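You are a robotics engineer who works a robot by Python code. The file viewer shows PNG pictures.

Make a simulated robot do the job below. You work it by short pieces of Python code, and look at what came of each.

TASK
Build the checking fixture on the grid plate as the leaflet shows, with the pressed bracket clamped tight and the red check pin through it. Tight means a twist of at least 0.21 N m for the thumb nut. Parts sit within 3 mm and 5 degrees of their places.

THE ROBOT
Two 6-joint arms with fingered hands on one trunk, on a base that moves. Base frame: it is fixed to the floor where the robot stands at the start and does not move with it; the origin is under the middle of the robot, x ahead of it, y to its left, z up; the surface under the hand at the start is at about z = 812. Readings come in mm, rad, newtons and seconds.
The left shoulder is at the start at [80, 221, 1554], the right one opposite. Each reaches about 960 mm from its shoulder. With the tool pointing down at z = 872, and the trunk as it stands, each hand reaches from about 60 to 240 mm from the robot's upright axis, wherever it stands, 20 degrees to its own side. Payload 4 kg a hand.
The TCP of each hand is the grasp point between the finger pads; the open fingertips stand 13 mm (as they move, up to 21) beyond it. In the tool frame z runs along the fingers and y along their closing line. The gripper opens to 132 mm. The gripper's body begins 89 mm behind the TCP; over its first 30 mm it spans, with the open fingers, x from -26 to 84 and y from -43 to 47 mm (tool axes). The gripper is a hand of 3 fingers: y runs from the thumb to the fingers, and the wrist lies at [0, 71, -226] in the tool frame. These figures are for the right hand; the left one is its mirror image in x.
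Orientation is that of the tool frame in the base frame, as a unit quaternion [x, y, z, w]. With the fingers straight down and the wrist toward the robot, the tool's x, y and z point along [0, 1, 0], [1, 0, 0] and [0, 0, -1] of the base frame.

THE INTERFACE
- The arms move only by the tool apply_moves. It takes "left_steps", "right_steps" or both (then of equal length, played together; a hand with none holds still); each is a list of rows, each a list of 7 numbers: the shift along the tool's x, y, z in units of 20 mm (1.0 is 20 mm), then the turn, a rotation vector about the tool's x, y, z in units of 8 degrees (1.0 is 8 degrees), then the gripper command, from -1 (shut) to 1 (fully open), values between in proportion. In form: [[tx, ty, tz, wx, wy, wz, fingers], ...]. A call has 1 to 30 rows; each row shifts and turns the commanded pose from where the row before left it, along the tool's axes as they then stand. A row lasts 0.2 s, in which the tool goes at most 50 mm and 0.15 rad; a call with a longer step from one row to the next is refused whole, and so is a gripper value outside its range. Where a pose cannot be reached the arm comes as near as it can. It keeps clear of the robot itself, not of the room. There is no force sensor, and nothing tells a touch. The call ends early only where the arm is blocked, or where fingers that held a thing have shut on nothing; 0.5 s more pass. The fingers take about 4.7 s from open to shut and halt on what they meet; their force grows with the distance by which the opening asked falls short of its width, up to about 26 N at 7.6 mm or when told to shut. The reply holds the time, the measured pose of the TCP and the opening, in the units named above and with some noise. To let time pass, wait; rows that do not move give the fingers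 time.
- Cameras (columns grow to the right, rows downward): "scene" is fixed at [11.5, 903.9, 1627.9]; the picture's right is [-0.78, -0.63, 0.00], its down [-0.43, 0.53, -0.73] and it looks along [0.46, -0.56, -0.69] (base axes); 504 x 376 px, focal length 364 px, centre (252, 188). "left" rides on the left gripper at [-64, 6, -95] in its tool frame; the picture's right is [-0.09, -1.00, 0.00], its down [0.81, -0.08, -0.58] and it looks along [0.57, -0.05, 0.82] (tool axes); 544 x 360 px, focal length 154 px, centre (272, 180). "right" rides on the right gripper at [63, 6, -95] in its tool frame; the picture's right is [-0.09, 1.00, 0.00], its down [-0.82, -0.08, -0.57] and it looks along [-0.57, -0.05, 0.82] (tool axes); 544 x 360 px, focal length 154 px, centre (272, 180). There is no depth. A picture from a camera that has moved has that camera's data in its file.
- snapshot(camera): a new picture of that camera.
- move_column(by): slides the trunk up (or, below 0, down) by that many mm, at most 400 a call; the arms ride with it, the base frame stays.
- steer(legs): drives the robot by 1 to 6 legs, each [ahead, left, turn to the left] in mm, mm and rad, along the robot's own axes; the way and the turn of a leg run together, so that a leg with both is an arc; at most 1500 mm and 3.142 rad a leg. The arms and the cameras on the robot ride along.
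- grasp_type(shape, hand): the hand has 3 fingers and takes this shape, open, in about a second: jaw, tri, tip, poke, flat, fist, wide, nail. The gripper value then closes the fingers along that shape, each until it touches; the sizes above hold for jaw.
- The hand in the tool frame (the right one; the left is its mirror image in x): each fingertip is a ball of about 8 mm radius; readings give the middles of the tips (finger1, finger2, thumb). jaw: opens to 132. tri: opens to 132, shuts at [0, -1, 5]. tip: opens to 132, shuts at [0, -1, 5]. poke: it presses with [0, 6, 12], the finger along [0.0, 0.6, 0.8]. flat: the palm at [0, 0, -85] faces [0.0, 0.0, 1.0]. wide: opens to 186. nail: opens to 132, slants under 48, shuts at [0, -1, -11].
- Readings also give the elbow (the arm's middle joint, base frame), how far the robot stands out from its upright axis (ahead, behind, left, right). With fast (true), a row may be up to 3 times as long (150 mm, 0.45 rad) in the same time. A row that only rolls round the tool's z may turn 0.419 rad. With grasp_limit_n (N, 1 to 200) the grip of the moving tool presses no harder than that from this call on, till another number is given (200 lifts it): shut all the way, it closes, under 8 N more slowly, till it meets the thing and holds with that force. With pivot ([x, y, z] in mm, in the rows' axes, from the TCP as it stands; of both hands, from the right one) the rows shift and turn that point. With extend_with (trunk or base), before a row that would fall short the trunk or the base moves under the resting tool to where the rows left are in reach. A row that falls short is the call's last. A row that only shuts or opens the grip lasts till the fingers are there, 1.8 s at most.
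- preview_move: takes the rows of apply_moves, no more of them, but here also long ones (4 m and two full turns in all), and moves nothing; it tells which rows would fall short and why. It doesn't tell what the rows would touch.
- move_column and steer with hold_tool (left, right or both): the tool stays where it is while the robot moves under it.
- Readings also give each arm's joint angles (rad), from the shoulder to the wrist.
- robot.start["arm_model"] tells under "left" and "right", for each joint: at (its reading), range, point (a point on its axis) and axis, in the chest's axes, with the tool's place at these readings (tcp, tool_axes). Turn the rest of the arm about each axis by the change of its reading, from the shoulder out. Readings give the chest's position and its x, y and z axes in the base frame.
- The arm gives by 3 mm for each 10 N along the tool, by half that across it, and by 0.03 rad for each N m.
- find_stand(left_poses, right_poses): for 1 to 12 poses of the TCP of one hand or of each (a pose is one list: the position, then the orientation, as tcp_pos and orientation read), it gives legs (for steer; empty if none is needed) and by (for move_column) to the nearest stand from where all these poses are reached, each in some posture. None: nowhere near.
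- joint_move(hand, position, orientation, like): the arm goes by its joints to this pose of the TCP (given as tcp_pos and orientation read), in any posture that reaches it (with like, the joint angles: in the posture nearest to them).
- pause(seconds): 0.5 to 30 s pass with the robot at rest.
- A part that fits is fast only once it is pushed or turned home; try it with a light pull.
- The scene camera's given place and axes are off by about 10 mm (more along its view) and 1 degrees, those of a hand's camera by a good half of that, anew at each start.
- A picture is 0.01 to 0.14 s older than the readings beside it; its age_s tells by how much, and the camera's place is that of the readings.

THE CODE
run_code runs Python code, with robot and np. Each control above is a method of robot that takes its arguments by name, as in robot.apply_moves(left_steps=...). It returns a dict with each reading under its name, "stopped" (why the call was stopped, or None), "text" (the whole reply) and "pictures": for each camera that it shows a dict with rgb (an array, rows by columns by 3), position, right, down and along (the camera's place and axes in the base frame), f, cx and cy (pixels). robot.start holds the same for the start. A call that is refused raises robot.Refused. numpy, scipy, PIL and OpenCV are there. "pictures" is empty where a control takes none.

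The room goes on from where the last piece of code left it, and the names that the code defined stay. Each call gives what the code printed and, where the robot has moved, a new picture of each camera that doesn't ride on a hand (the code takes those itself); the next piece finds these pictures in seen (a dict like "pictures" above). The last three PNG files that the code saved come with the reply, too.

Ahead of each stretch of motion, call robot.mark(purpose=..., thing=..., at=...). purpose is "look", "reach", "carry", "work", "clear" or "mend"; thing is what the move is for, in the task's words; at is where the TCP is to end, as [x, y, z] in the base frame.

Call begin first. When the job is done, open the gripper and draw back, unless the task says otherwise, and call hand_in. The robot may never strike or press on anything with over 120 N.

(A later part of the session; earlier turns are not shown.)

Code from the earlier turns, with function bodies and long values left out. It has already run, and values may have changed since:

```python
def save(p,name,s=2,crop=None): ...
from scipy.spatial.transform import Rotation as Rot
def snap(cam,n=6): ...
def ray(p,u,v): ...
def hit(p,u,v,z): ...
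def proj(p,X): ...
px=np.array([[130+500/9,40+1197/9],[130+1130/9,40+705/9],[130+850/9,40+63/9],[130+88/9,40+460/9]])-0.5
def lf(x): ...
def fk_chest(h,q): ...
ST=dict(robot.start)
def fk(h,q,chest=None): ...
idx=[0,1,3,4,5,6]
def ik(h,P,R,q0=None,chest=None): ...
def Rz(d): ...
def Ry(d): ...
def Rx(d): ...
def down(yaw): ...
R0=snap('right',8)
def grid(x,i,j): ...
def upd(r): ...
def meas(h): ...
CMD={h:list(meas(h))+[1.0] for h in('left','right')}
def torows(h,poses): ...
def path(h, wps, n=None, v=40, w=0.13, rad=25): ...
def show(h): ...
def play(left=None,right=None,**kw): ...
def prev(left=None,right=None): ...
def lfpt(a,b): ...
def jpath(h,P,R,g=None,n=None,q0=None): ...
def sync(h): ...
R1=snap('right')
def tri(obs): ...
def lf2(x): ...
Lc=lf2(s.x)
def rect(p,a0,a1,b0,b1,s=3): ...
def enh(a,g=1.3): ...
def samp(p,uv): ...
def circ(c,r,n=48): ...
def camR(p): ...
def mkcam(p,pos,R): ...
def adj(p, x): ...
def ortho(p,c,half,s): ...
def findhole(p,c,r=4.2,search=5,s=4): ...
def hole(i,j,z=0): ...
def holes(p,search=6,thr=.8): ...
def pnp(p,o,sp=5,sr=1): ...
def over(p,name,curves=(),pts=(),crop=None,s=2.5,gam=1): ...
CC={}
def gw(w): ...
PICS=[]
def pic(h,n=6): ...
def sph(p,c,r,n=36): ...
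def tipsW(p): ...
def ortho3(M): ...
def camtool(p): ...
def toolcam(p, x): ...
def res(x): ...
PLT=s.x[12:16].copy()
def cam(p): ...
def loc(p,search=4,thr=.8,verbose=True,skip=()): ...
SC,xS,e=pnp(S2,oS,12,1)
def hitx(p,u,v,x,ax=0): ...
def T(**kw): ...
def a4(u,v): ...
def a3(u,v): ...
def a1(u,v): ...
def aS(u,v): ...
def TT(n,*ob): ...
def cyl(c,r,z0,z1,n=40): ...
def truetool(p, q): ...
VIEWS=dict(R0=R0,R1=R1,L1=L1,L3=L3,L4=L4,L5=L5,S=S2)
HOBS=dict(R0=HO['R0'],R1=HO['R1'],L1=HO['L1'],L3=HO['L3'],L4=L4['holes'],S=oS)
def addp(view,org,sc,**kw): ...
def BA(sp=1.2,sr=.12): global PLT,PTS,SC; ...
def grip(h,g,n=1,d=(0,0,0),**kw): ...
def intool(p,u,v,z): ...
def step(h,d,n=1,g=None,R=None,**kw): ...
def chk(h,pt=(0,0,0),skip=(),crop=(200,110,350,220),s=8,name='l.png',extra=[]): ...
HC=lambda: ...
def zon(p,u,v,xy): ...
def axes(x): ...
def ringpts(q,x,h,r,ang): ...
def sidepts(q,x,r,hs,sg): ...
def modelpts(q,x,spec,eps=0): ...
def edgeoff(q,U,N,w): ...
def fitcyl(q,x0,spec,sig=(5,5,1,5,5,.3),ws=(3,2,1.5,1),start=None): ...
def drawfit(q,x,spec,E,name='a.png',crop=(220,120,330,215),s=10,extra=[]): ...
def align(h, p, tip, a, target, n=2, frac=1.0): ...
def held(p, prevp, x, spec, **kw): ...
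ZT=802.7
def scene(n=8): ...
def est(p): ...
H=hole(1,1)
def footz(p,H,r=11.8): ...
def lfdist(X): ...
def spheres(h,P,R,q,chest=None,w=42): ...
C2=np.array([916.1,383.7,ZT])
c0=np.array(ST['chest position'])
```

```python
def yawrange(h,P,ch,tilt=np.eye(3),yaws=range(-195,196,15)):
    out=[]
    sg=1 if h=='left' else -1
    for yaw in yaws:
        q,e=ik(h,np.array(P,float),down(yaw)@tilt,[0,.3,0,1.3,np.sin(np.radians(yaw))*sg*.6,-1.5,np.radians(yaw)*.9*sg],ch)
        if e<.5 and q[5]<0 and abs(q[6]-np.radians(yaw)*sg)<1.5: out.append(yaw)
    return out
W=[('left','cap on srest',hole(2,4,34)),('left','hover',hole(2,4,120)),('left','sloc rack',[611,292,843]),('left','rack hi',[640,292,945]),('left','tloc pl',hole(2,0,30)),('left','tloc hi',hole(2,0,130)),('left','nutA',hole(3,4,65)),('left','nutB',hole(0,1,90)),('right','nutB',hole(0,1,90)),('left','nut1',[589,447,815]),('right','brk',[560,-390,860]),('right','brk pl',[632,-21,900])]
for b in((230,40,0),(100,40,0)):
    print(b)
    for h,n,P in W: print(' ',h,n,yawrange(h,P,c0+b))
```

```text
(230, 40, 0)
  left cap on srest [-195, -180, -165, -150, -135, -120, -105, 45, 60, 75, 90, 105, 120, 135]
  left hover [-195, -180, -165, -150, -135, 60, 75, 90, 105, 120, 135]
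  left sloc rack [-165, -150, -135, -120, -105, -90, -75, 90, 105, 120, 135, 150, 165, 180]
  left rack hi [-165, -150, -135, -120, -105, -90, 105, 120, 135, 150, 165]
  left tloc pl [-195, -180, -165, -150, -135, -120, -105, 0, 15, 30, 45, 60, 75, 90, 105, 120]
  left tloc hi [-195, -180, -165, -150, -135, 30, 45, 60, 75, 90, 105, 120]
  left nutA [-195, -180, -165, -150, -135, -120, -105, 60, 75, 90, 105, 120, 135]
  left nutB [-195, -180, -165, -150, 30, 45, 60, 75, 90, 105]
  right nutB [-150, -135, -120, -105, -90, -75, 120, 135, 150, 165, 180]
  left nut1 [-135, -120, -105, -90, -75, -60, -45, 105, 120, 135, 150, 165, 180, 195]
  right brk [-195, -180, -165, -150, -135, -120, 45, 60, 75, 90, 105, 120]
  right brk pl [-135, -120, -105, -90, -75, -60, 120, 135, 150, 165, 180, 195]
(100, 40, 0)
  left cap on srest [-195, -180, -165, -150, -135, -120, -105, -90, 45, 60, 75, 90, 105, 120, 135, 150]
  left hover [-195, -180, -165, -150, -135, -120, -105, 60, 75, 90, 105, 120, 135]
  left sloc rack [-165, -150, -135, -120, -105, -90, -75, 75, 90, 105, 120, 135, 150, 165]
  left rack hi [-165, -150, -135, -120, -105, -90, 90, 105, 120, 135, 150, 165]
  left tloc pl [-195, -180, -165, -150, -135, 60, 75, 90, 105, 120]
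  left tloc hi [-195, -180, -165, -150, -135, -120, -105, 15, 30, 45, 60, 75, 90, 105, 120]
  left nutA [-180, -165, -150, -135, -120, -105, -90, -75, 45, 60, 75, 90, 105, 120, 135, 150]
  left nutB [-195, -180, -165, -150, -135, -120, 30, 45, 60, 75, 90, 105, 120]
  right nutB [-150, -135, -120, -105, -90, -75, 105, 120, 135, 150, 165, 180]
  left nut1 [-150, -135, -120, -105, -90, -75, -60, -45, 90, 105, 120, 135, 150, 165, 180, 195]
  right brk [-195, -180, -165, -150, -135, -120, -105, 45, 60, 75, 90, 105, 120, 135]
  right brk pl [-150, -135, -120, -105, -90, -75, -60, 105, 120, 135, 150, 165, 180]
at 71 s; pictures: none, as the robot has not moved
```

```python
def jseg(h,A,qa,P,R,g=None,q0=None,vmax=45,wmax=.145):
    p0,R0_,g0=A;g=g0 if g is None else g;P=np.array(P,float)
    qa,e0=ik(h,p0,R0_,qa);qb,e=ik(h,P,R,qa if q0 is None else q0);print('jseg',qa,round(e0,1),qb,round(e,1))
    ts=np.linspace(0,1,121);F=[fk(h,qa+(qb-qa)*t)[:2] for t in ts]
    c=np.r_[0,np.cumsum([max(np.linalg.norm(F[i+1][0]-F[i][0])/vmax,Rot.from_matrix(F[i][1].T@F[i+1][1]).magnitude()/wmax) for i in range(120)])]
    N=int(np.ceil(c[-1]));out=[]
    for k in range(1,N+1):
        t=np.interp(c[-1]*k/N,c,ts);p,Q,_=fk(h,qa+(qb-qa)*t);out.append((p,ortho3(Q),g0+(g-g0)*k/N))
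    out[-1]=(P,R,g);return out
def audit(h,ps,q=None,chest=None,every=1):
    q=ST[h+'_joint angles'] if q is None else q
    for k,(P,R,g) in enumerate(ps):
        q,e=ik(h,P,R,q,chest);sp=spheres(h,P,R,q,chest,w=(g+1)*66)
        if k%every==0 or k==len(ps)-1: print(k,P.round(0),'tilt',int(np.degrees(np.arccos(-R[2,2]))),q[idx],'e',round(e,1),'leaf',int(min(lfdist(c)-r for c,r in sp)),'zmin',int(min(c[2]-r for c,r in sp)))
P=CMD['left'][0];R2=down(130)@Rx(-2)
a_=path('left',[(P+[0,0,30],None,None,20),([P[0]-5,P[1]+25,975],None,None)])
b_=jseg('left',a_[-1],ST['left_joint angles'],[650,385,930],R2,q0=[.3,.4,0,1.3,.5,-1.3,2.2])
pl=a_+b_;audit('left',pl,every=2);print(len(pl))
```

```text
jseg [-0.61  0.65  0.    1.19 -0.68 -1.78 -1.74] 0.0 [ 0.38  0.55  0.    1.23  0.63 -1.55  1.94] 0.0
0 [611. -97. 894.] tilt 2 [-0.64  0.72  0.84 -0.66 -1.57 -1.54] e 0.0 leaf 176 zmin 880
2 [608. -83. 944.] tilt 2 [-0.62  0.67  1.07 -0.67 -1.71 -1.66] e 0.0 leaf 202 zmin 930
4 [621. -69. 972.] tilt 6 [-0.58  0.65  1.19 -0.64 -1.77 -1.61] e 0.0 leaf 206 zmin 956
6 [651. -58. 968.] tilt 15 [-0.51  0.64  1.19 -0.55 -1.76 -1.37] e 0.0 leaf 181 zmin 949
8 [681. -40. 968.] tilt 24 [-0.45  0.64  1.19 -0.46 -1.74 -1.13] e 0.0 leaf 156 zmin 946
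10 [710. -16. 971.] tilt 32 [-0.38  0.63  1.2  -0.38 -1.73 -0.9 ] e 0.0 leaf 134 zmin 945
12 [736.  16. 974.] tilt 38 [-0.32  0.62  1.2  -0.3  -1.71 -0.66] e 0.0 leaf 109 zmin 945
14 [757.  53. 977.] tilt 43 [-0.26  0.62  1.2  -0.21 -1.7  -0.43] e 0.0 leaf 87 zmin 946
16 [773.  95. 978.] tilt 46 [-0.2   0.61  1.2  -0.13 -1.68 -0.2 ] e 0.0 leaf 71 zmin 946
18 [782. 140. 978.] tilt 48 [-0.13  0.6   1.21 -0.05 -1.67  0.03] e 0.0 leaf 60 zmin 944
20 [783. 185. 975.] tilt 48 [-0.07  0.6   1.21  0.03 -1.65  0.25] e 0.0 leaf 55 zmin 941
22 [778. 229. 970.] tilt 46 [-0.01  0.59  1.21  0.11 -1.64  0.48] e 0.0 leaf 52 zmin 937
24 [766. 270. 963.] tilt 42 [ 0.05  0.58  1.21  0.19 -1.62  0.71] e 0.0 leaf 55 zmin 932
26 [749. 306. 954.] tilt 37 [ 0.11  0.58  1.22  0.27 -1.61  0.93] e 0.0 leaf 64 zmin 926
28 [728. 335. 945.] tilt 31 [ 0.17  0.57  1.22  0.35 -1.6   1.16] e 0.0 leaf 81 zmin 920
30 [705. 358. 937.] tilt 24 [ 0.23  0.57  1.22  0.43 -1.58  1.38] e 0.0 leaf 93 zmin 916
32 [682. 373. 932.] tilt 15 [ 0.29  0.56  1.22  0.51 -1.57  1.61] e 0.0 leaf 109 zmin 913
34 [660. 382. 929.] tilt 6 [ 0.35  0.55  1.22  0.59 -1.55  1.83] e 0.0 leaf 125 zmin 914
35 [650. 385. 930.] tilt 1 [ 0.38  0.55  1.23  0.63 -1.55  1.94] e 0.0 leaf 133 zmin 915
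36
at 71 s; pictures: none, as the robot has not moved
```

```python
a_=path('left',[(P+[0,0,30],None,None,20),([P[0]-20,P[1]+25,975],None,None)])
b_=jseg('left',a_[-1],ST['left_joint angles'],[655,395,935],R2,q0=[.3,.4,0,1.3,.5,-1.3,2.2],vmax=60,wmax=.2)
pl=a_+b_;print(len(pl));prev(pl)
robot.mark(purpose='reach',thing='the far green cap',at=[916.,384.,816.])
r=play(pl,fast=True)
```

```text
jseg [-0.63  0.61  0.    1.25 -0.68 -1.81 -1.74] 0.0 [ 0.4   0.58  0.    1.19  0.63 -1.55  1.93] 0.0
28
every row is in reach
left fingertips at the last pose, as now bent (base frame): [[647.0, 422.0, 931.0], [628.0, 409.0, 931.0], [673.0, 373.0, 930.0]]
left tcp [656.5 396.1 935.9] err [1.5 1.1 0.9] rot err [-0.3   0.02 -0.23] w 42.1 q [0.398, 0.571, 0.0, 1.211, 0.635, -1.559, 1.934] chest [5.2, 0.2, 1423.9] t 77.8
at 78 s; pictures: scene
```

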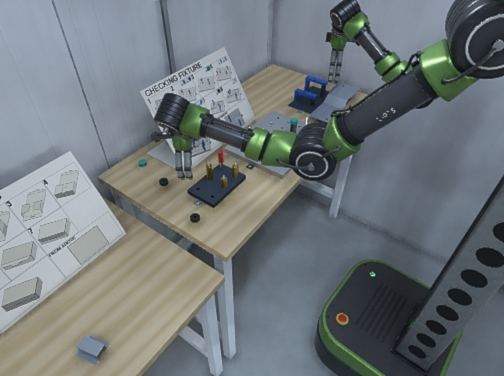

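```python
pB0=pic('left');pR2=pic('right')
r=robot.steer(legs=[[230,40,0]]);upd(r);print(r['stopped']);print(r['text'])
sync('left');sync('right')
pD=pic('left');q=est(pD);over(q,'l.png',cyl(C2,14,ZT,ZT+12)+[np.array([PTS[k] for k in('tabA','tabB','rA','nut1','nut2','cap2','pc0','pc0b')]),Lc])
pR3=pic('right');over(est(pR3),'r.png',HC())
```

```text
None
time: 80.0
left_tcp_pos: [881.3, 433.1, 937.5]
left_orientation: [-0.339, 0.941, 0.014, -0.005]
left_width: 42.1
left_shape: jaw
left_fingertips: [[-12.6, 28.5, 5.6], [11.4, 29.9, 5.4], [-0.6, -30.2, 3.4]]
left_joint angles: [0.398, 0.569, 0.0, 1.216, 0.635, -1.56, 1.936]
left_elbow: [525.5, 348.3, 1128.2]
right_tcp_pos: [810.4, -262.9, 1010.1]
right_orientation: [-0.258, 0.966, 0.0, 0.001]
right_width: 131.8
right_shape: jaw
right_fingertips: [[12.4, 73.6, 4.8], [-12.1, 74.2, 5.4], [0.5, -74.5, 3.7]]
right_joint angles: [0.04, 0.337, 0.0, 1.805, -0.579, -1.695, -2.34]
right_elbow: [464.9, -187.7, 1081.3]
trunk travel left (down, up): [-677.0, 163.0]
robot x, y, heading: [229.3, 38.3, -0.006]
stands out: [726.0, 290.0, 508.0, 380.0]
chest position: [227.0, 38.2, 1424.2]
chest axes: [[1.0, -0.0029, -0.001], [0.0029, 1.0, 0.0003], [0.001, -0.0004, 1.0]]
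at 80 s; pictures: scene, l.png, r.png
```

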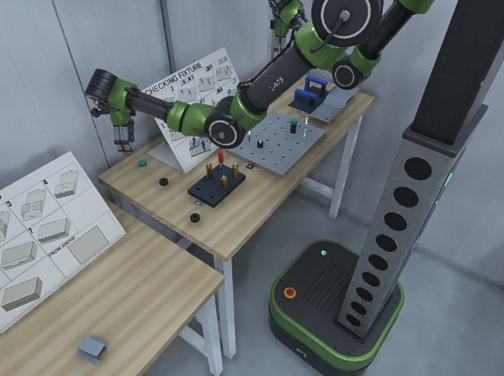

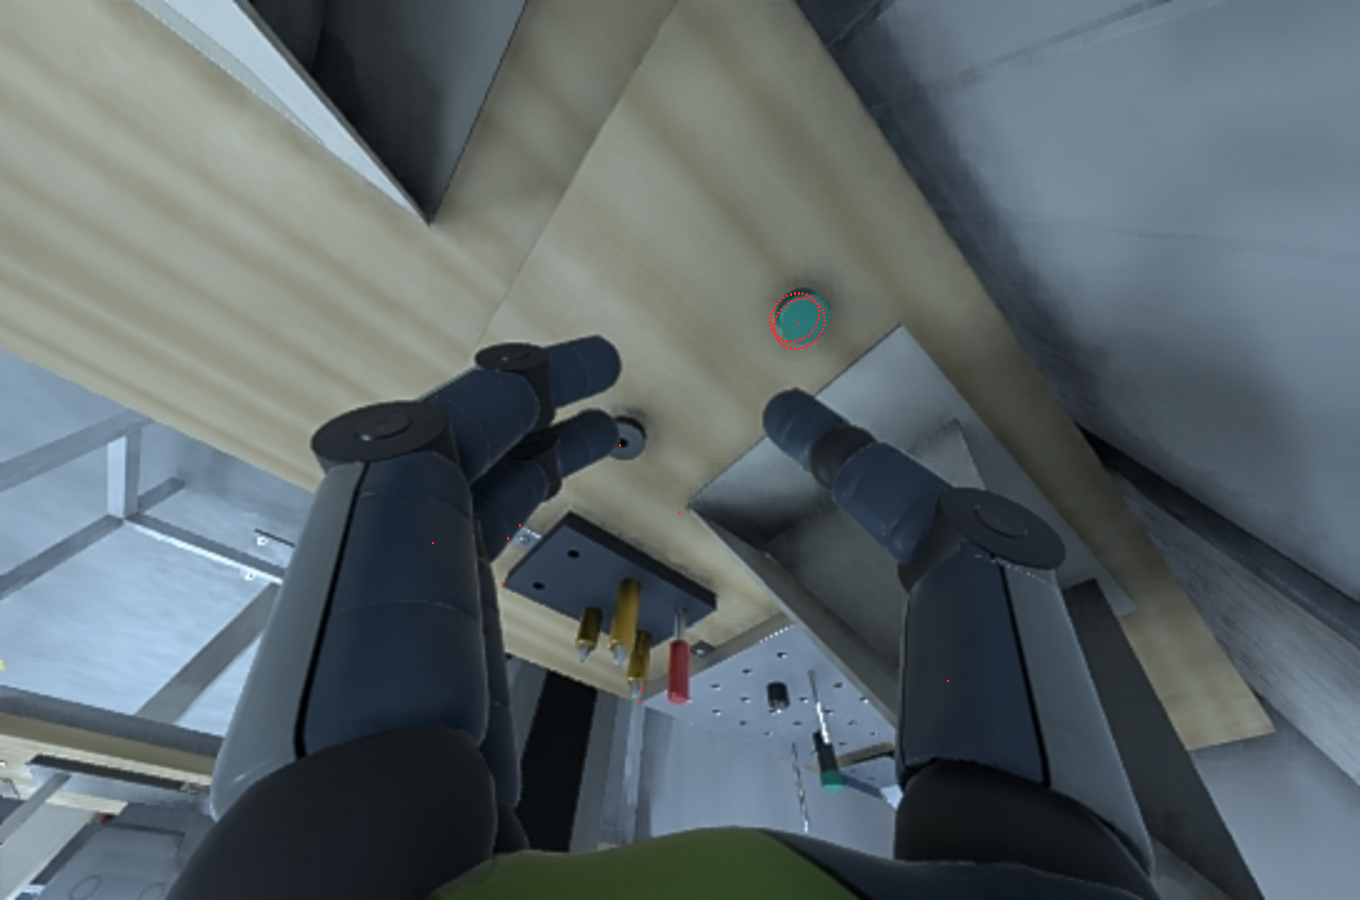

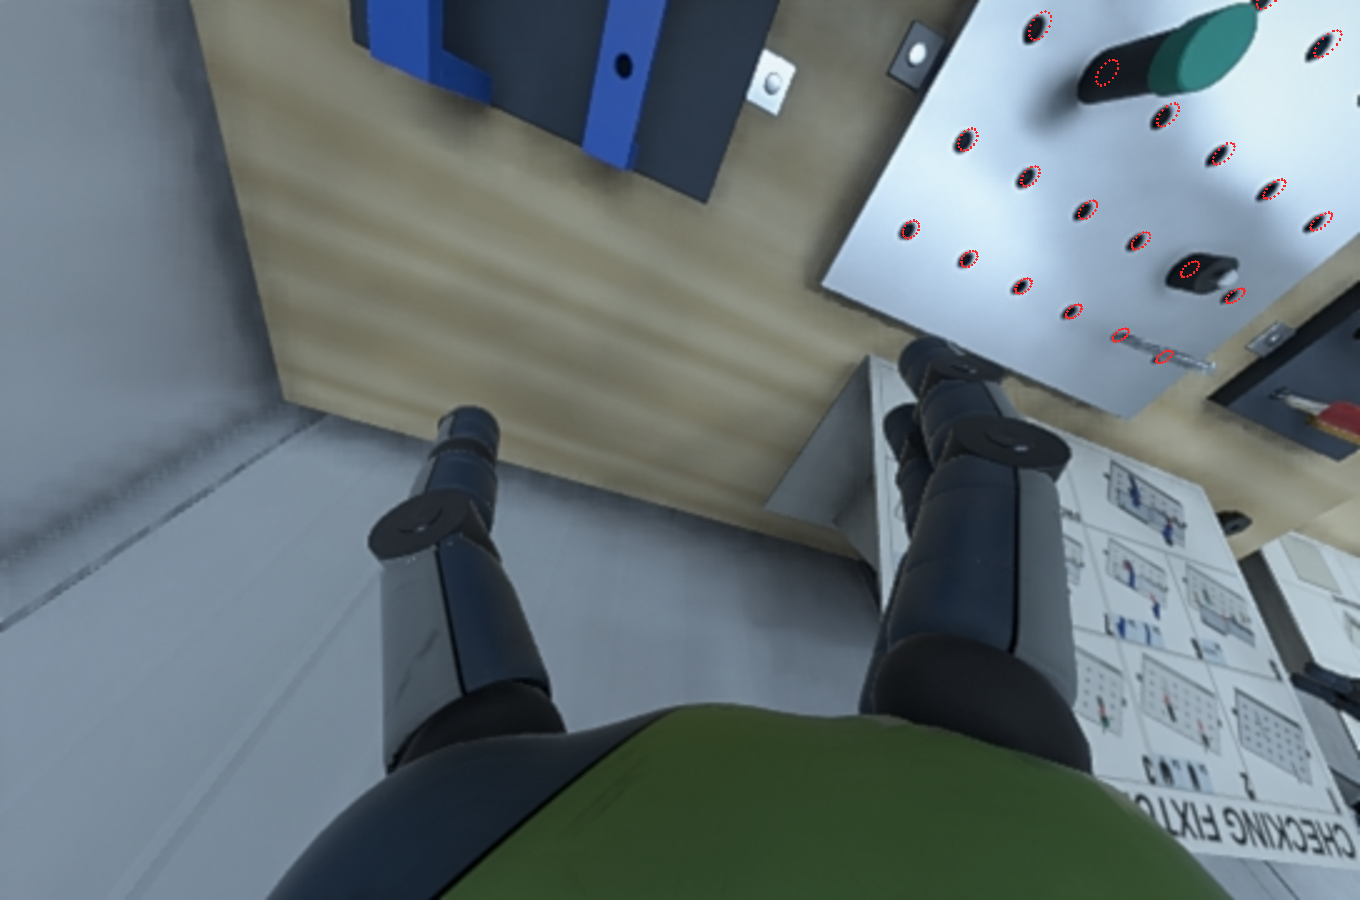

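```python
spC0=[('ring',11.5,14,-180,180)]
c=hit(q,804/2.5,321/2.5,ZT+12);x,E=fitcyl(q,[c[0],c[1],ZT],spC0,sig=(5,5,.1,.01,.01,1));print(x)
C2=np.r_[x[:2],ZT];G=C2+[0,0,32]-R2@np.array([0,.7,0])
pl=path('left',[(G+[0,0,25],R2,None,30),(G,None,None,20)]);audit('left',pl);prev(pl)
r=play(pl);p=pD2=pic('left');q=est(p);print(p['true'][0]);x,E=fitcyl(q,C2,spC0+[('ring',0,14,-70,70)],sig=(5,5,.1,.01,.01,1),ws=(5,3,2,1));print(x);drawfit(q,x,spC0,E)
```

```text
[919.32 383.81 802.7   -0.     0.    -0.12]
0 [892. 419. 916.] tilt 1 [ 0.37  0.6   1.1   0.63 -1.48  1.91] e 0.0 leaf 36 zmin 902
1 [902. 406. 895.] tilt 1 [ 0.34  0.62  1.    0.63 -1.4   1.89] e 0.0 leaf 25 zmin 880
2 [913. 392. 873.] tilt 1 [ 0.31  0.65  0.89  0.63 -1.31  1.86] e 0.0 leaf 21 zmin 859
3 [920. 383. 853.] tilt 1 [ 0.3   0.68  0.77  0.65 -1.23  1.82] e 0.0 leaf 24 zmin 839
4 [920. 383. 835.] tilt 1 [ 0.3   0.71  0.66  0.66 -1.17  1.77] e 0.0 leaf 28 zmin 820
every row is in reach
left fingertips at the last pose, as now bent (base frame): [[912.0, 413.0, 828.0], [893.0, 398.0, 828.0], [940.0, 360.0, 827.0]]
left tcp [919.9 384.1 831.2] err [ 0.13  0.82 -3.48] rot err [-0.01  0.24  0.14] w 42.1 q [0.295, 0.67, 0.0, 0.738, 0.654, -1.194, 1.798] chest [230.9, 40.3, 1423.6] t 81.5
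[918.7  383.75 831.68]
[917.87 382.64 802.7   -0.    -0.    -0.23]
at 81 s; pictures: scene, a.png
```

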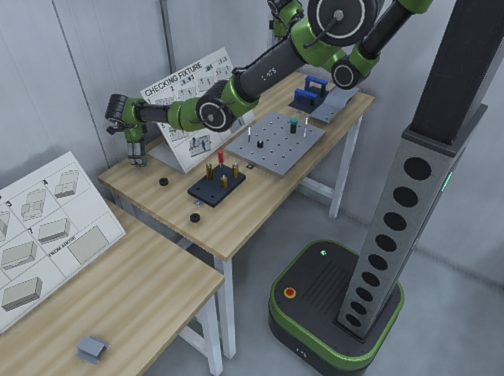

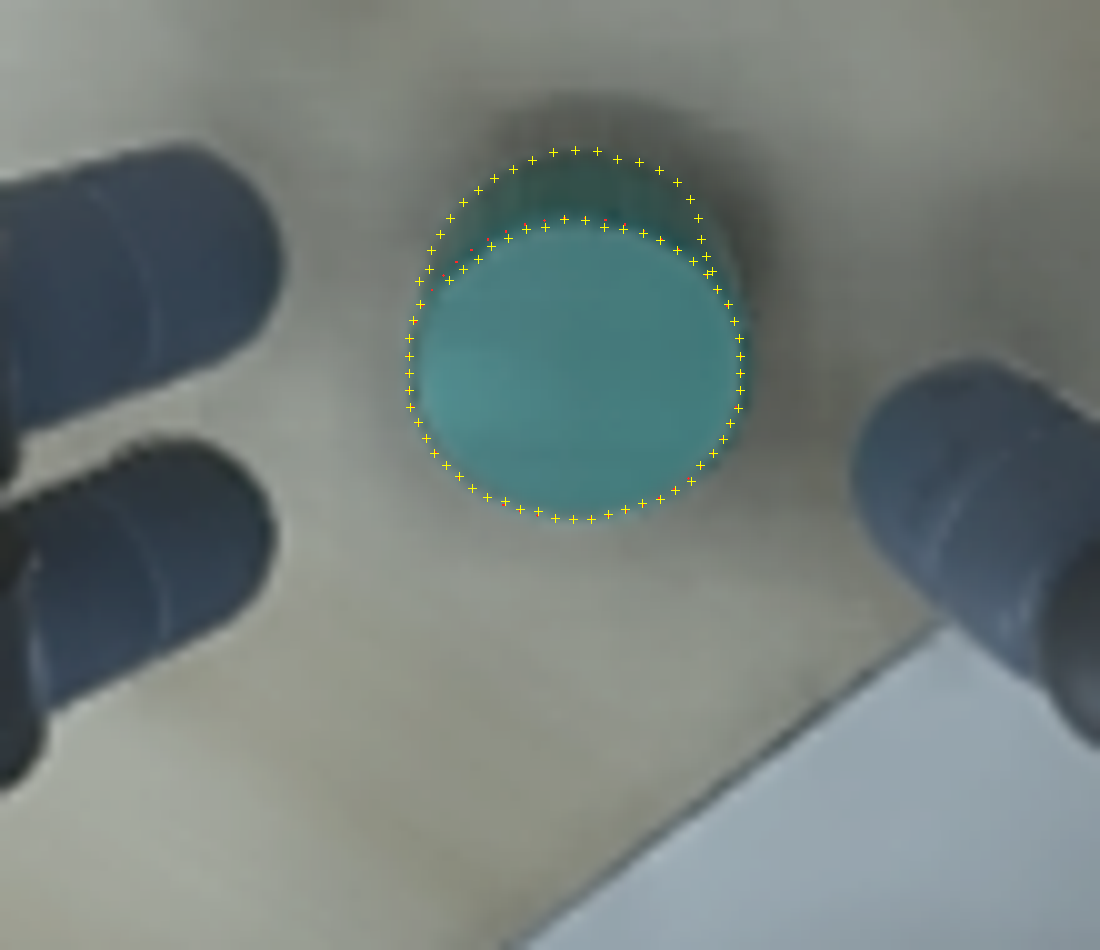

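```python
C2=np.array([918.2,382.6,ZT]);off=CMD['left'][0]-pD2['true'][0]
G=C2+[0,0,11.8]-R2@np.array([0,.6,0])+off
r=play(path('left',[(G,None,None,6)]));p=pic('left');q=est(p);print(p['true'][0]);over(q,'a.png',cyl(C2,14,ZT,ZT+12),crop=(200,110,350,220),s=8,gam=.7)
r=grip('left',-1,1);p=pD3=pic('left');q=est(p);print(p['true'][0],p['tips']);over(q,'l.png',cyl(C2,14,ZT,ZT+12),crop=(200,110,350,220),s=8,gam=.7)
```

```text
left tcp [920.6 381.7 814.5] err [ 0.95  0.04 -2.97] rot err [-0.23  0.16  0.14] w 42.2 q [0.291, 0.709, 0.0, 0.621, 0.677, -1.129, 1.747] chest [230.5, 39.8, 1423.7] t 82.4
[920.87 381.8  815.3 ]
left tcp [920.2 382.1 813.5] err [ 0.55  0.44 -3.97] rot err [0.03 0.13 0.13] w 21.9 q [0.291, 0.709, 0.0, 0.618, 0.675, -1.127, 1.747] chest [230.8, 40.0, 1423.6] t 84.1
[920.29 382.82 814.68] [[-11.8  16.    4.7]
 [ 12.   18.    5.9]
 [  0.3 -17.4   2.2]]
at 84 s; pictures: scene, a.png, l.png
```

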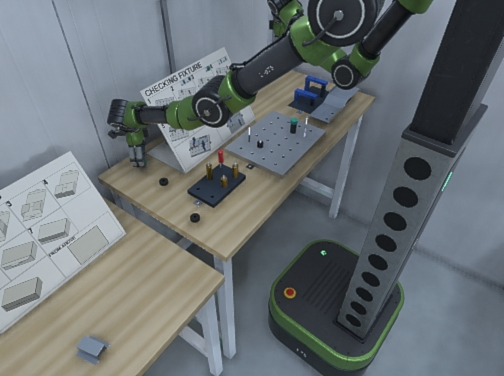

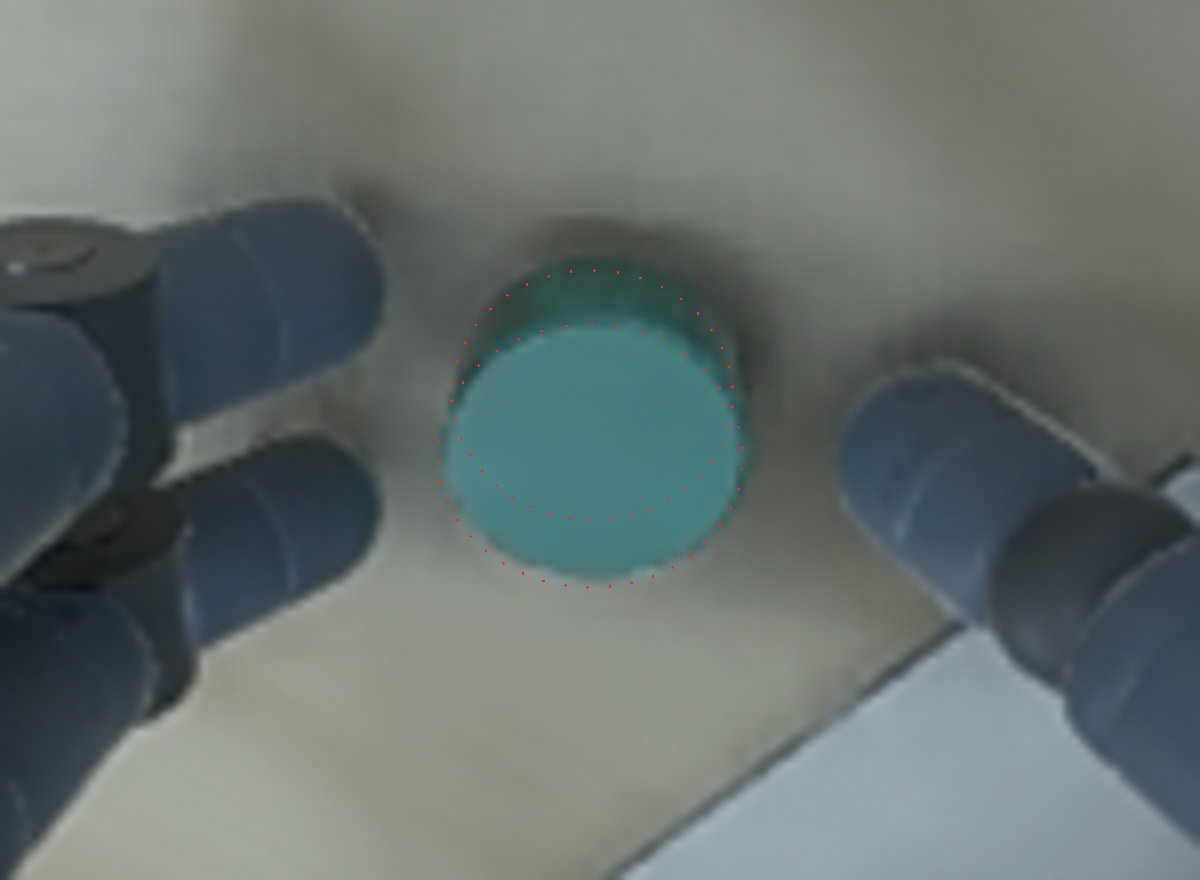

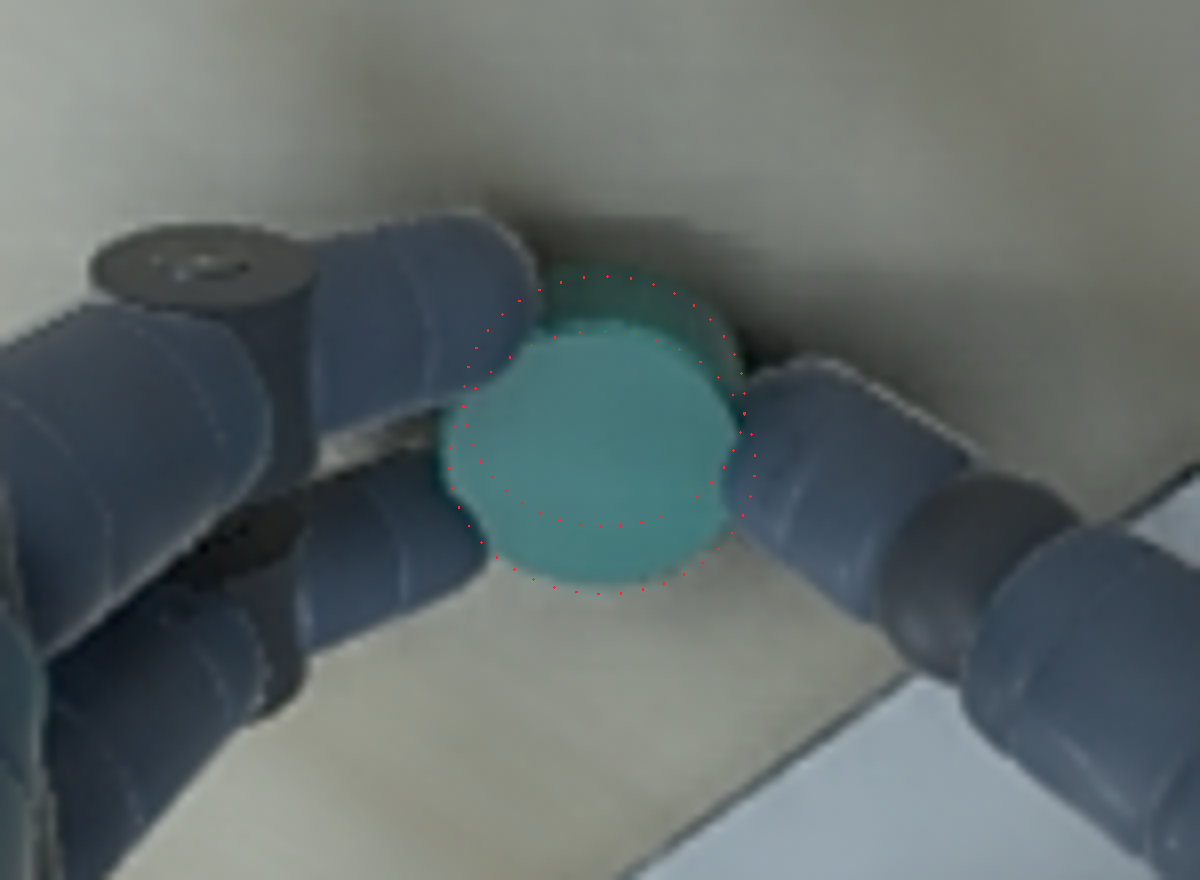

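```python
over(R0,'a.png',crop=(230,170,355,275),s=11,gam=.8)
over(R1,'b.png',crop=(95,5,325,200),s=6.5,gam=.8)
over(pR3,'c.png',crop=(120,0,340,100),s=6,gam=.8)
```

```text
at 84 s; pictures: a.png, b.png, c.png
```

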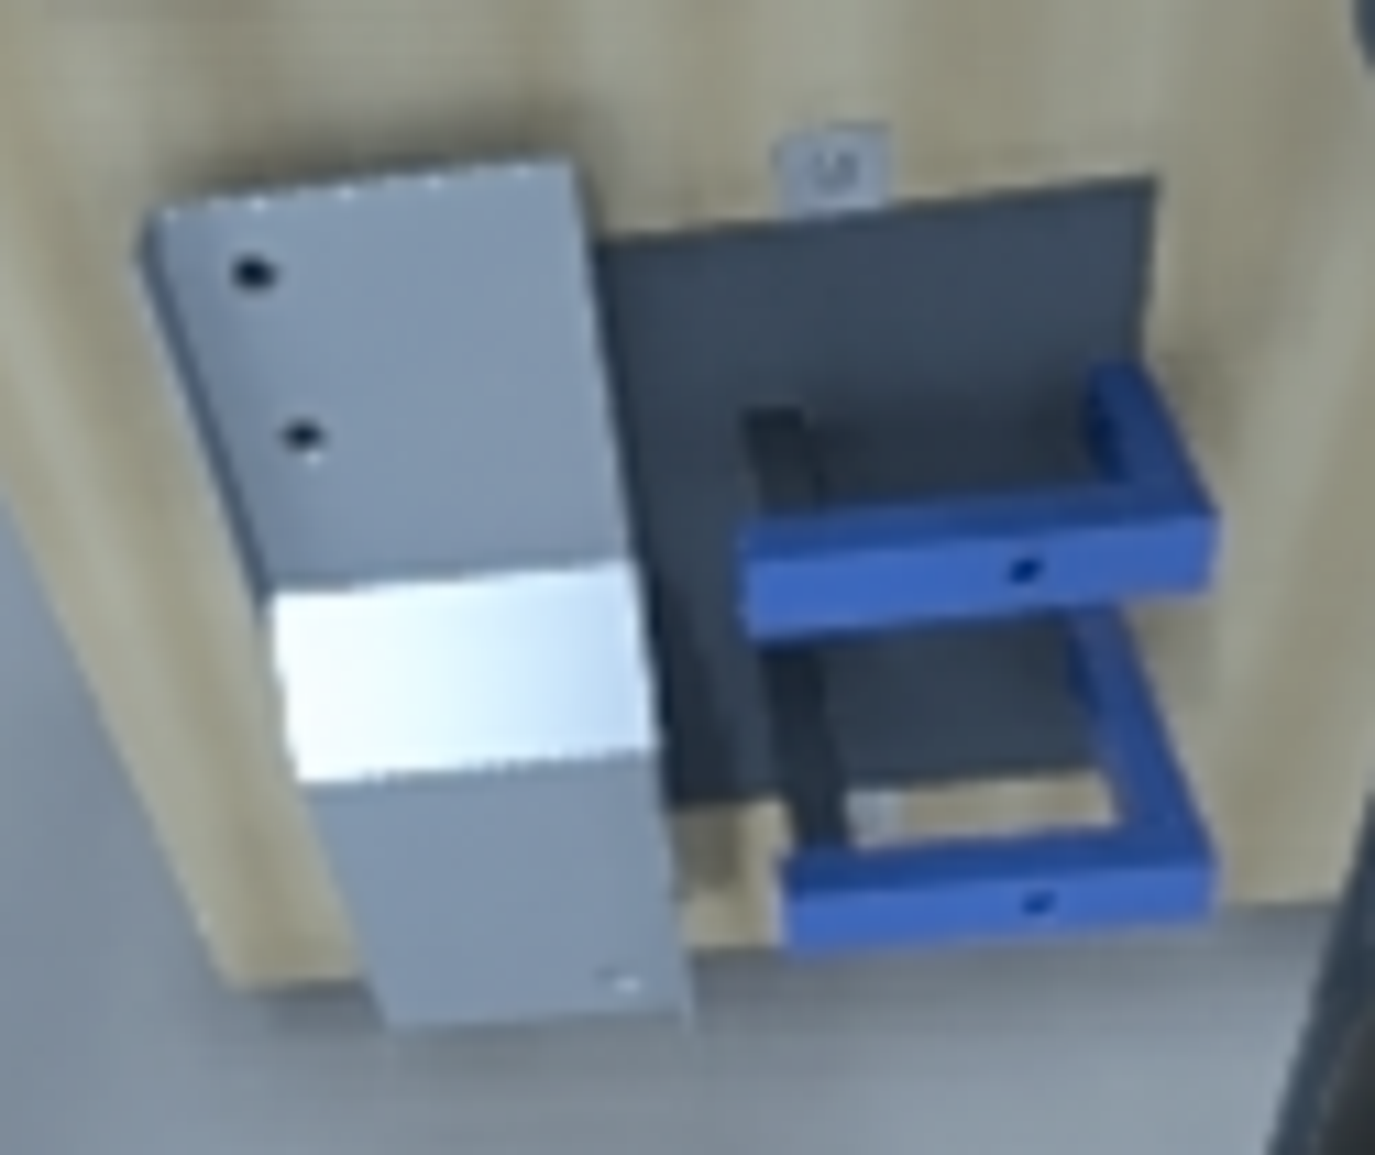

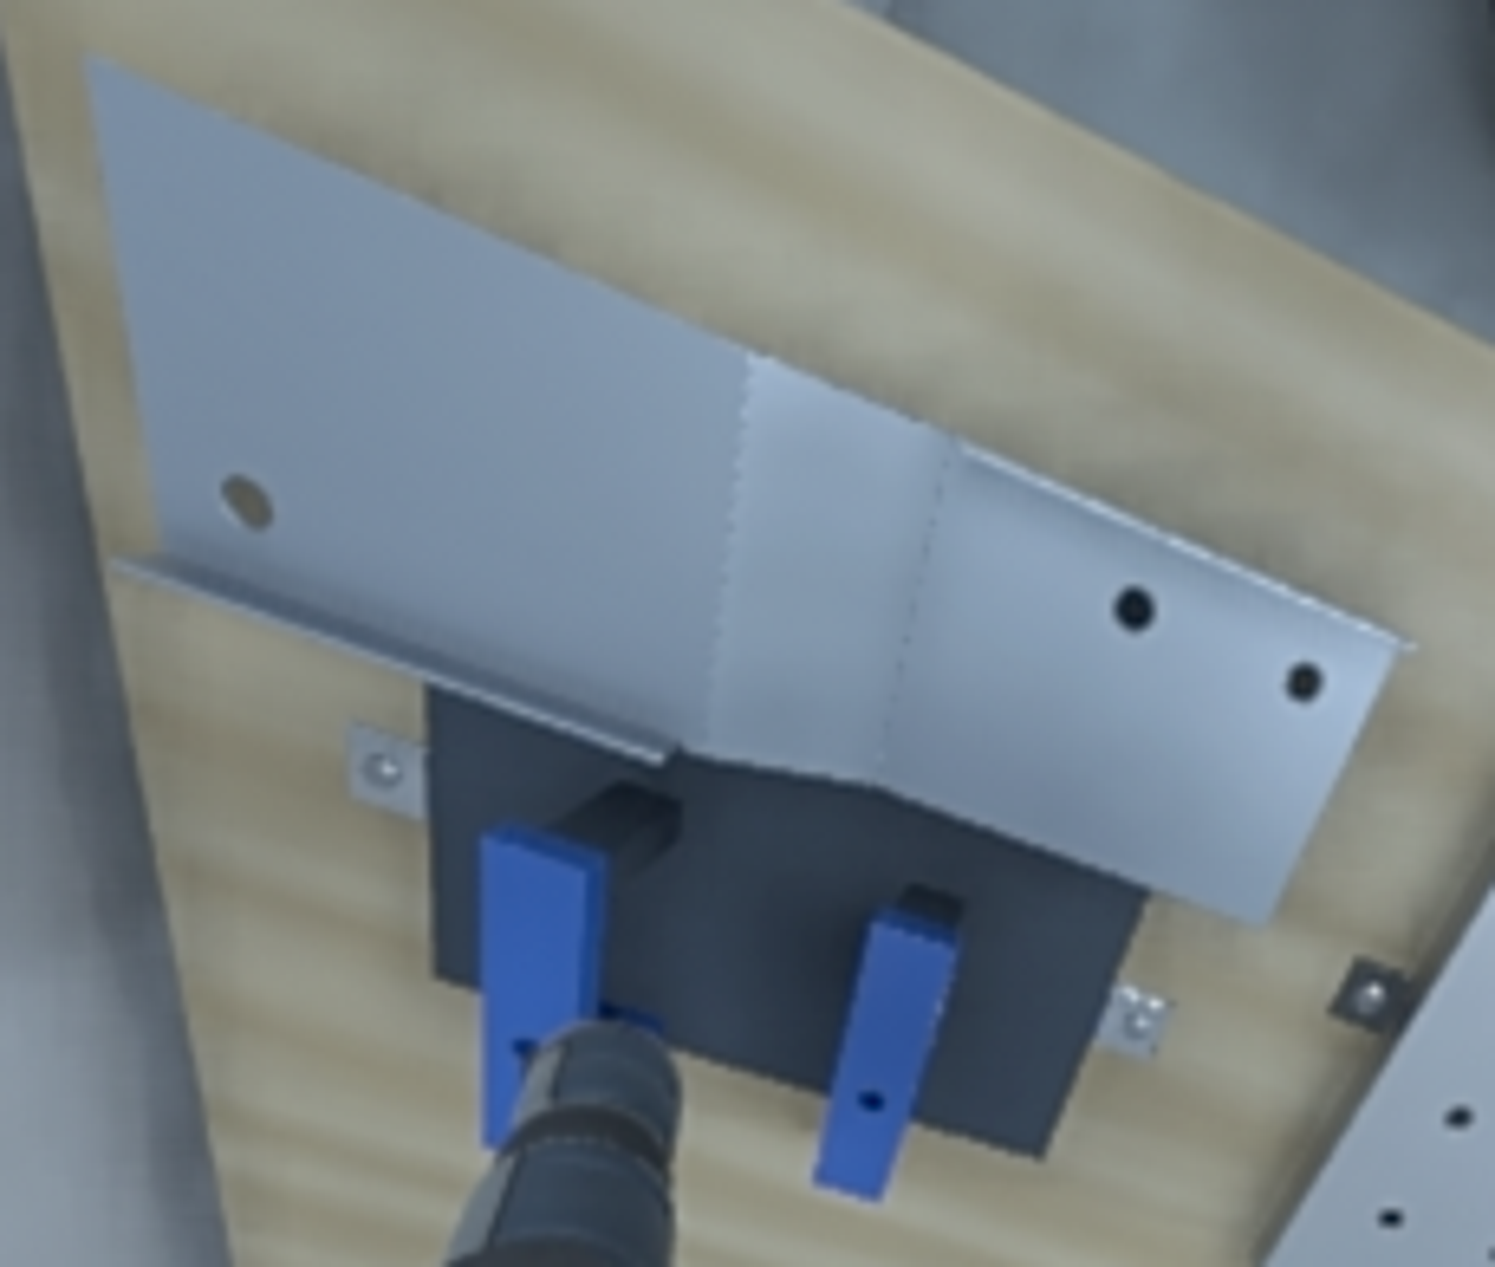

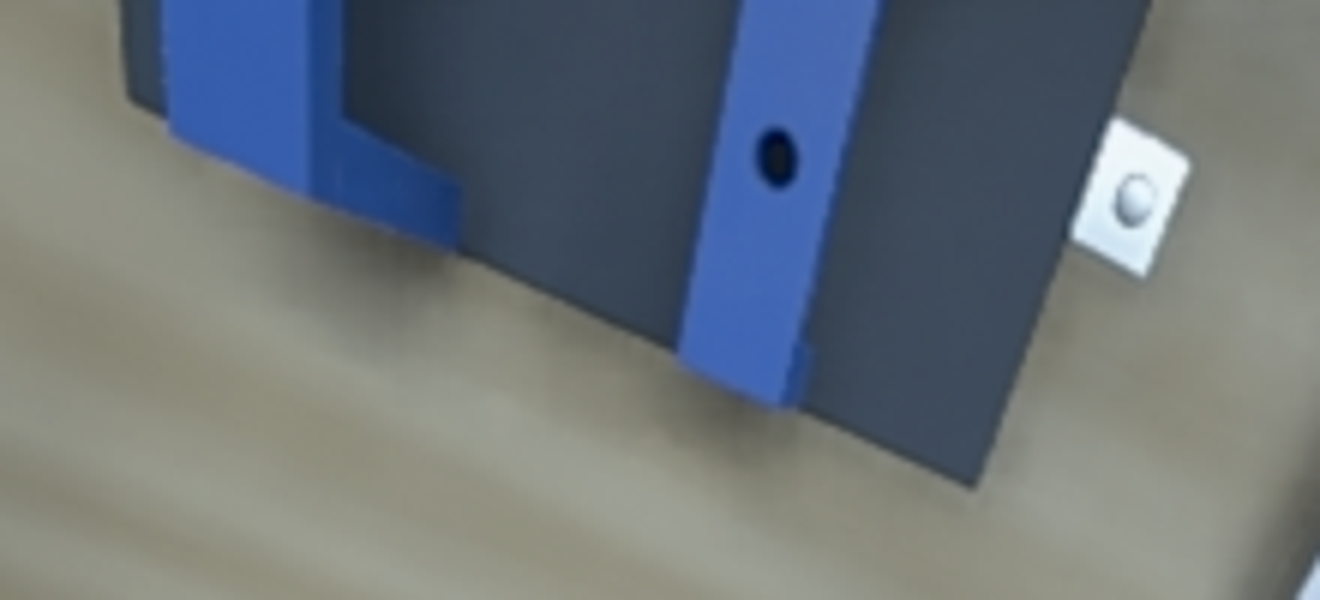

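```python
addp('R0',(230,170),11,bh1=(253,273),bh2=(303,436),bh3=(618,979),bLF=(569,160),bk1N=(271,595),bk1F=(635,563),bk2N=(297,784),bk2F=(657,750),bRN=(391,1029),cah=(1026,570),cbh=(1040,903),caNL=(742,565),caNR=(753,640),caFL=(1218,514),caFR=(1207,590),cbNL=(786,897),cbNR=(793,953),cbFL=(1217,859),cbFR=(1208,914),stF=(1159,177),st1=(836,168))
addp('R1',(95,5),6.5,bh1=(1304,682),bh2=(1134,609),bh3=(247,502),bLF=(1266,926),bk1N=(950,441),bk1F=(875,785),bk2N=(754,353),bk2F=(703,754),bRN=(87,53),cah=(871,1101),cbh=(526,1047),caNL=(951,944),caNR=(871,920),caFL=(879,1201),caFR=(813,1184),cbNL=(589,874),cbNR=(482,842),cbFR=(484,1146),stF=(1044,1159),st1=(1137,1020),st2=(383,769),fl2a=(112,564),fl2b=(663,763),fl1a=(1417,647))
addp('S',(220,60),9,bh1=(958,528),bh2=(1011,481),bh3=(1108,230),bLF=(808,496),bRN=(1257,258),cah=(762,286),cbh=(855,167),stF=(609,407))
CC['R3']=loc(pR3,6,.7);VIEWS['R3']=pR3;HOBS['R3']=pR3['holes']
addp('R3',(120,0),6,cah=(777,158),caFL=(778,409),caFR=(677,362),cbFL=(310,198),cbFR=(168,133),stF=(976,490),st1=(1135,200))
BA()
Rp=Rz(PLT[3])
for k in PTS:
    if k[0]=='b' or k[:2]=='fl': print(k,(PTS[k]-PTS['bh1'])@Rp)
```

```text
loc 16 shift [-1.35  0.56  2.79] rot [ 0.02  0.06 -0.01] rms 0.074
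{'left': array([-4.51,  6.68,  2.19, -0.18,  0.34,  0.06]), 'right': array([ -3.65,   6.85, -10.97,  -0.11,   0.17,  -0.18])} [632.14 -21.46 821.18   3.91] rms 0.6123812739065015
R0 true-cam [-0.49 -1.09  1.06] true-meas [-1.53 -0.14 -0.27] true-cmd  [ 0.05 -0.01  0.03]
R1 true-cam [0.56 0.68 0.64] true-meas [-2.4  -0.1   1.17] true-cmd  [-0.05 -0.04 -0.02]
L1 true-cam [-0.33 -0.3  -0.45] true-meas [0.27 0.65 0.76] true-cmd  [ 0.04 -0.03  0.07]
L3 true-cam [ 0.02 -0.99  0.22] true-meas [-0.4   1.68 -0.79] true-cmd [ 1.7  -0.62 -0.69] [ 0.01  0.02 -0.05]
L4 true-cam [-0.13  0.83  0.32] true-meas [-0.51  1.02 -0.3 ] true-cmd [ 0.05  0.71 -1.7 ] [-0.09  0.02 -0.03]
L5 true-cam [-0.43  0.61 -1.46] true-meas [ 0.28  0.77 -0.28] true-cmd [ 0.82 -0.59 -1.18] [0.03 0.01 0.  ]
L7 true-cam [ 1.28 -1.34  0.11] true-meas [-0.77  0.37 -0.16] true-cmd [ 0.42 -0.88  0.84] [0.01 0.01 0.04]
L6 true-cam [ 1.87 -0.42 -3.64] true-meas [ 0.64 -0.12 -3.6 ] true-cmd [ 1.18 -0.48 -3.8 ] [ 0.02 -0.02 -0.05]
R3 true-cam [-1.15  0.45  2.09] true-meas [-0.97  0.59 -0.42] true-cmd [-0.97  0.59 -0.42] [-0.05  0.07  0.02]
rA [580.62 375.75 815.01] 0.71
rB [700.75 214.38 819.52] 0.09
scr [634.02 391.82 807.26] 0.88
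srp [606.6  353.13 847.07] 0.2
trp [666.5  356.92 870.78] 0.59
slp [611.2  292.82 866.27] 0.06
slt [611.29 292.41 852.19] 0.06
trt [666.07 357.37 863.25] 0.24
srt [607.23 352.79 837.1 ] 0.31
tabA [645.94 402.43 802.88] 0.09
tabB [622.97 400.7  802.61] 0.37
tlt [670.16 297.39 877.01] 0.12
pint [675.54 237.2  895.6 ] 0.23
nut1 [589.12 446.78 816.56] 0.41
cap1 [471.74 448.95 813.72] 0.13
cap2 [916.59 383.74 812.56] 0.41
nut2 [781.95 401.52 817.13] 0.35
pc0 [496.61 128.76 820.48] 0.7
pc0b [496.94 129.45 802.61] 0.16
bh1 [ 563.68 -266.69  818.66] 0.14
bh2 [ 567.06 -316.79  818.21] 0.16
bh3 [ 630.36 -512.65  843.73] 0.18
bLF [ 631.26 -241.99  819.4 ] 0.55
bk1N [ 552.6  -372.88  817.45] 0.68
bk1F [ 641.12 -366.54  818.71] 0.19
bk2N [ 553.71 -412.31  844.06] 0.02
bk2F [ 643.29 -406.84  843.26] 0.18
bRN [ 562.38 -538.13  841.84] 0.19
cah [ 723.45 -335.97  852.83] 0.59
cbh [ 730.06 -427.39  875.61] 0.12
caNL [ 663.07 -330.31  851.27] 0.01
caNR [ 664.87 -352.97  853.31] 0.21
caFL [ 762.62 -321.8   851.93] 0.35
caFR [ 763.9  -344.9   853.16] 0.25
cbNL [ 670.43 -417.62  876.54] 0.0
cbNR [ 672.75 -442.11  876.84] 0.07
cbFL [ 768.28 -410.83  876.18] 0.11
cbFR [ 769.93 -435.12  876.38] 0.24
stF [ 758.34 -269.06  803.75] 0.22
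st1 [ 687.89 -260.95  803.28] 0.56
bh1 [0. 0. 0.]
bh2 [ -0.04 -50.21  -0.45]
bh3 [  49.77 -249.93   25.07]
bLF [69.11 20.03  0.74]
bk1N [ -18.29 -105.19   -1.21]
bk1F [  70.46 -104.9     0.06]
bk2N [ -19.87 -144.6    25.4 ]
bk2F [  69.88 -145.25   24.6 ]
bRN [ -19.79 -270.73   23.18]
at 84 s; pictures: none, as the robot has not moved
```

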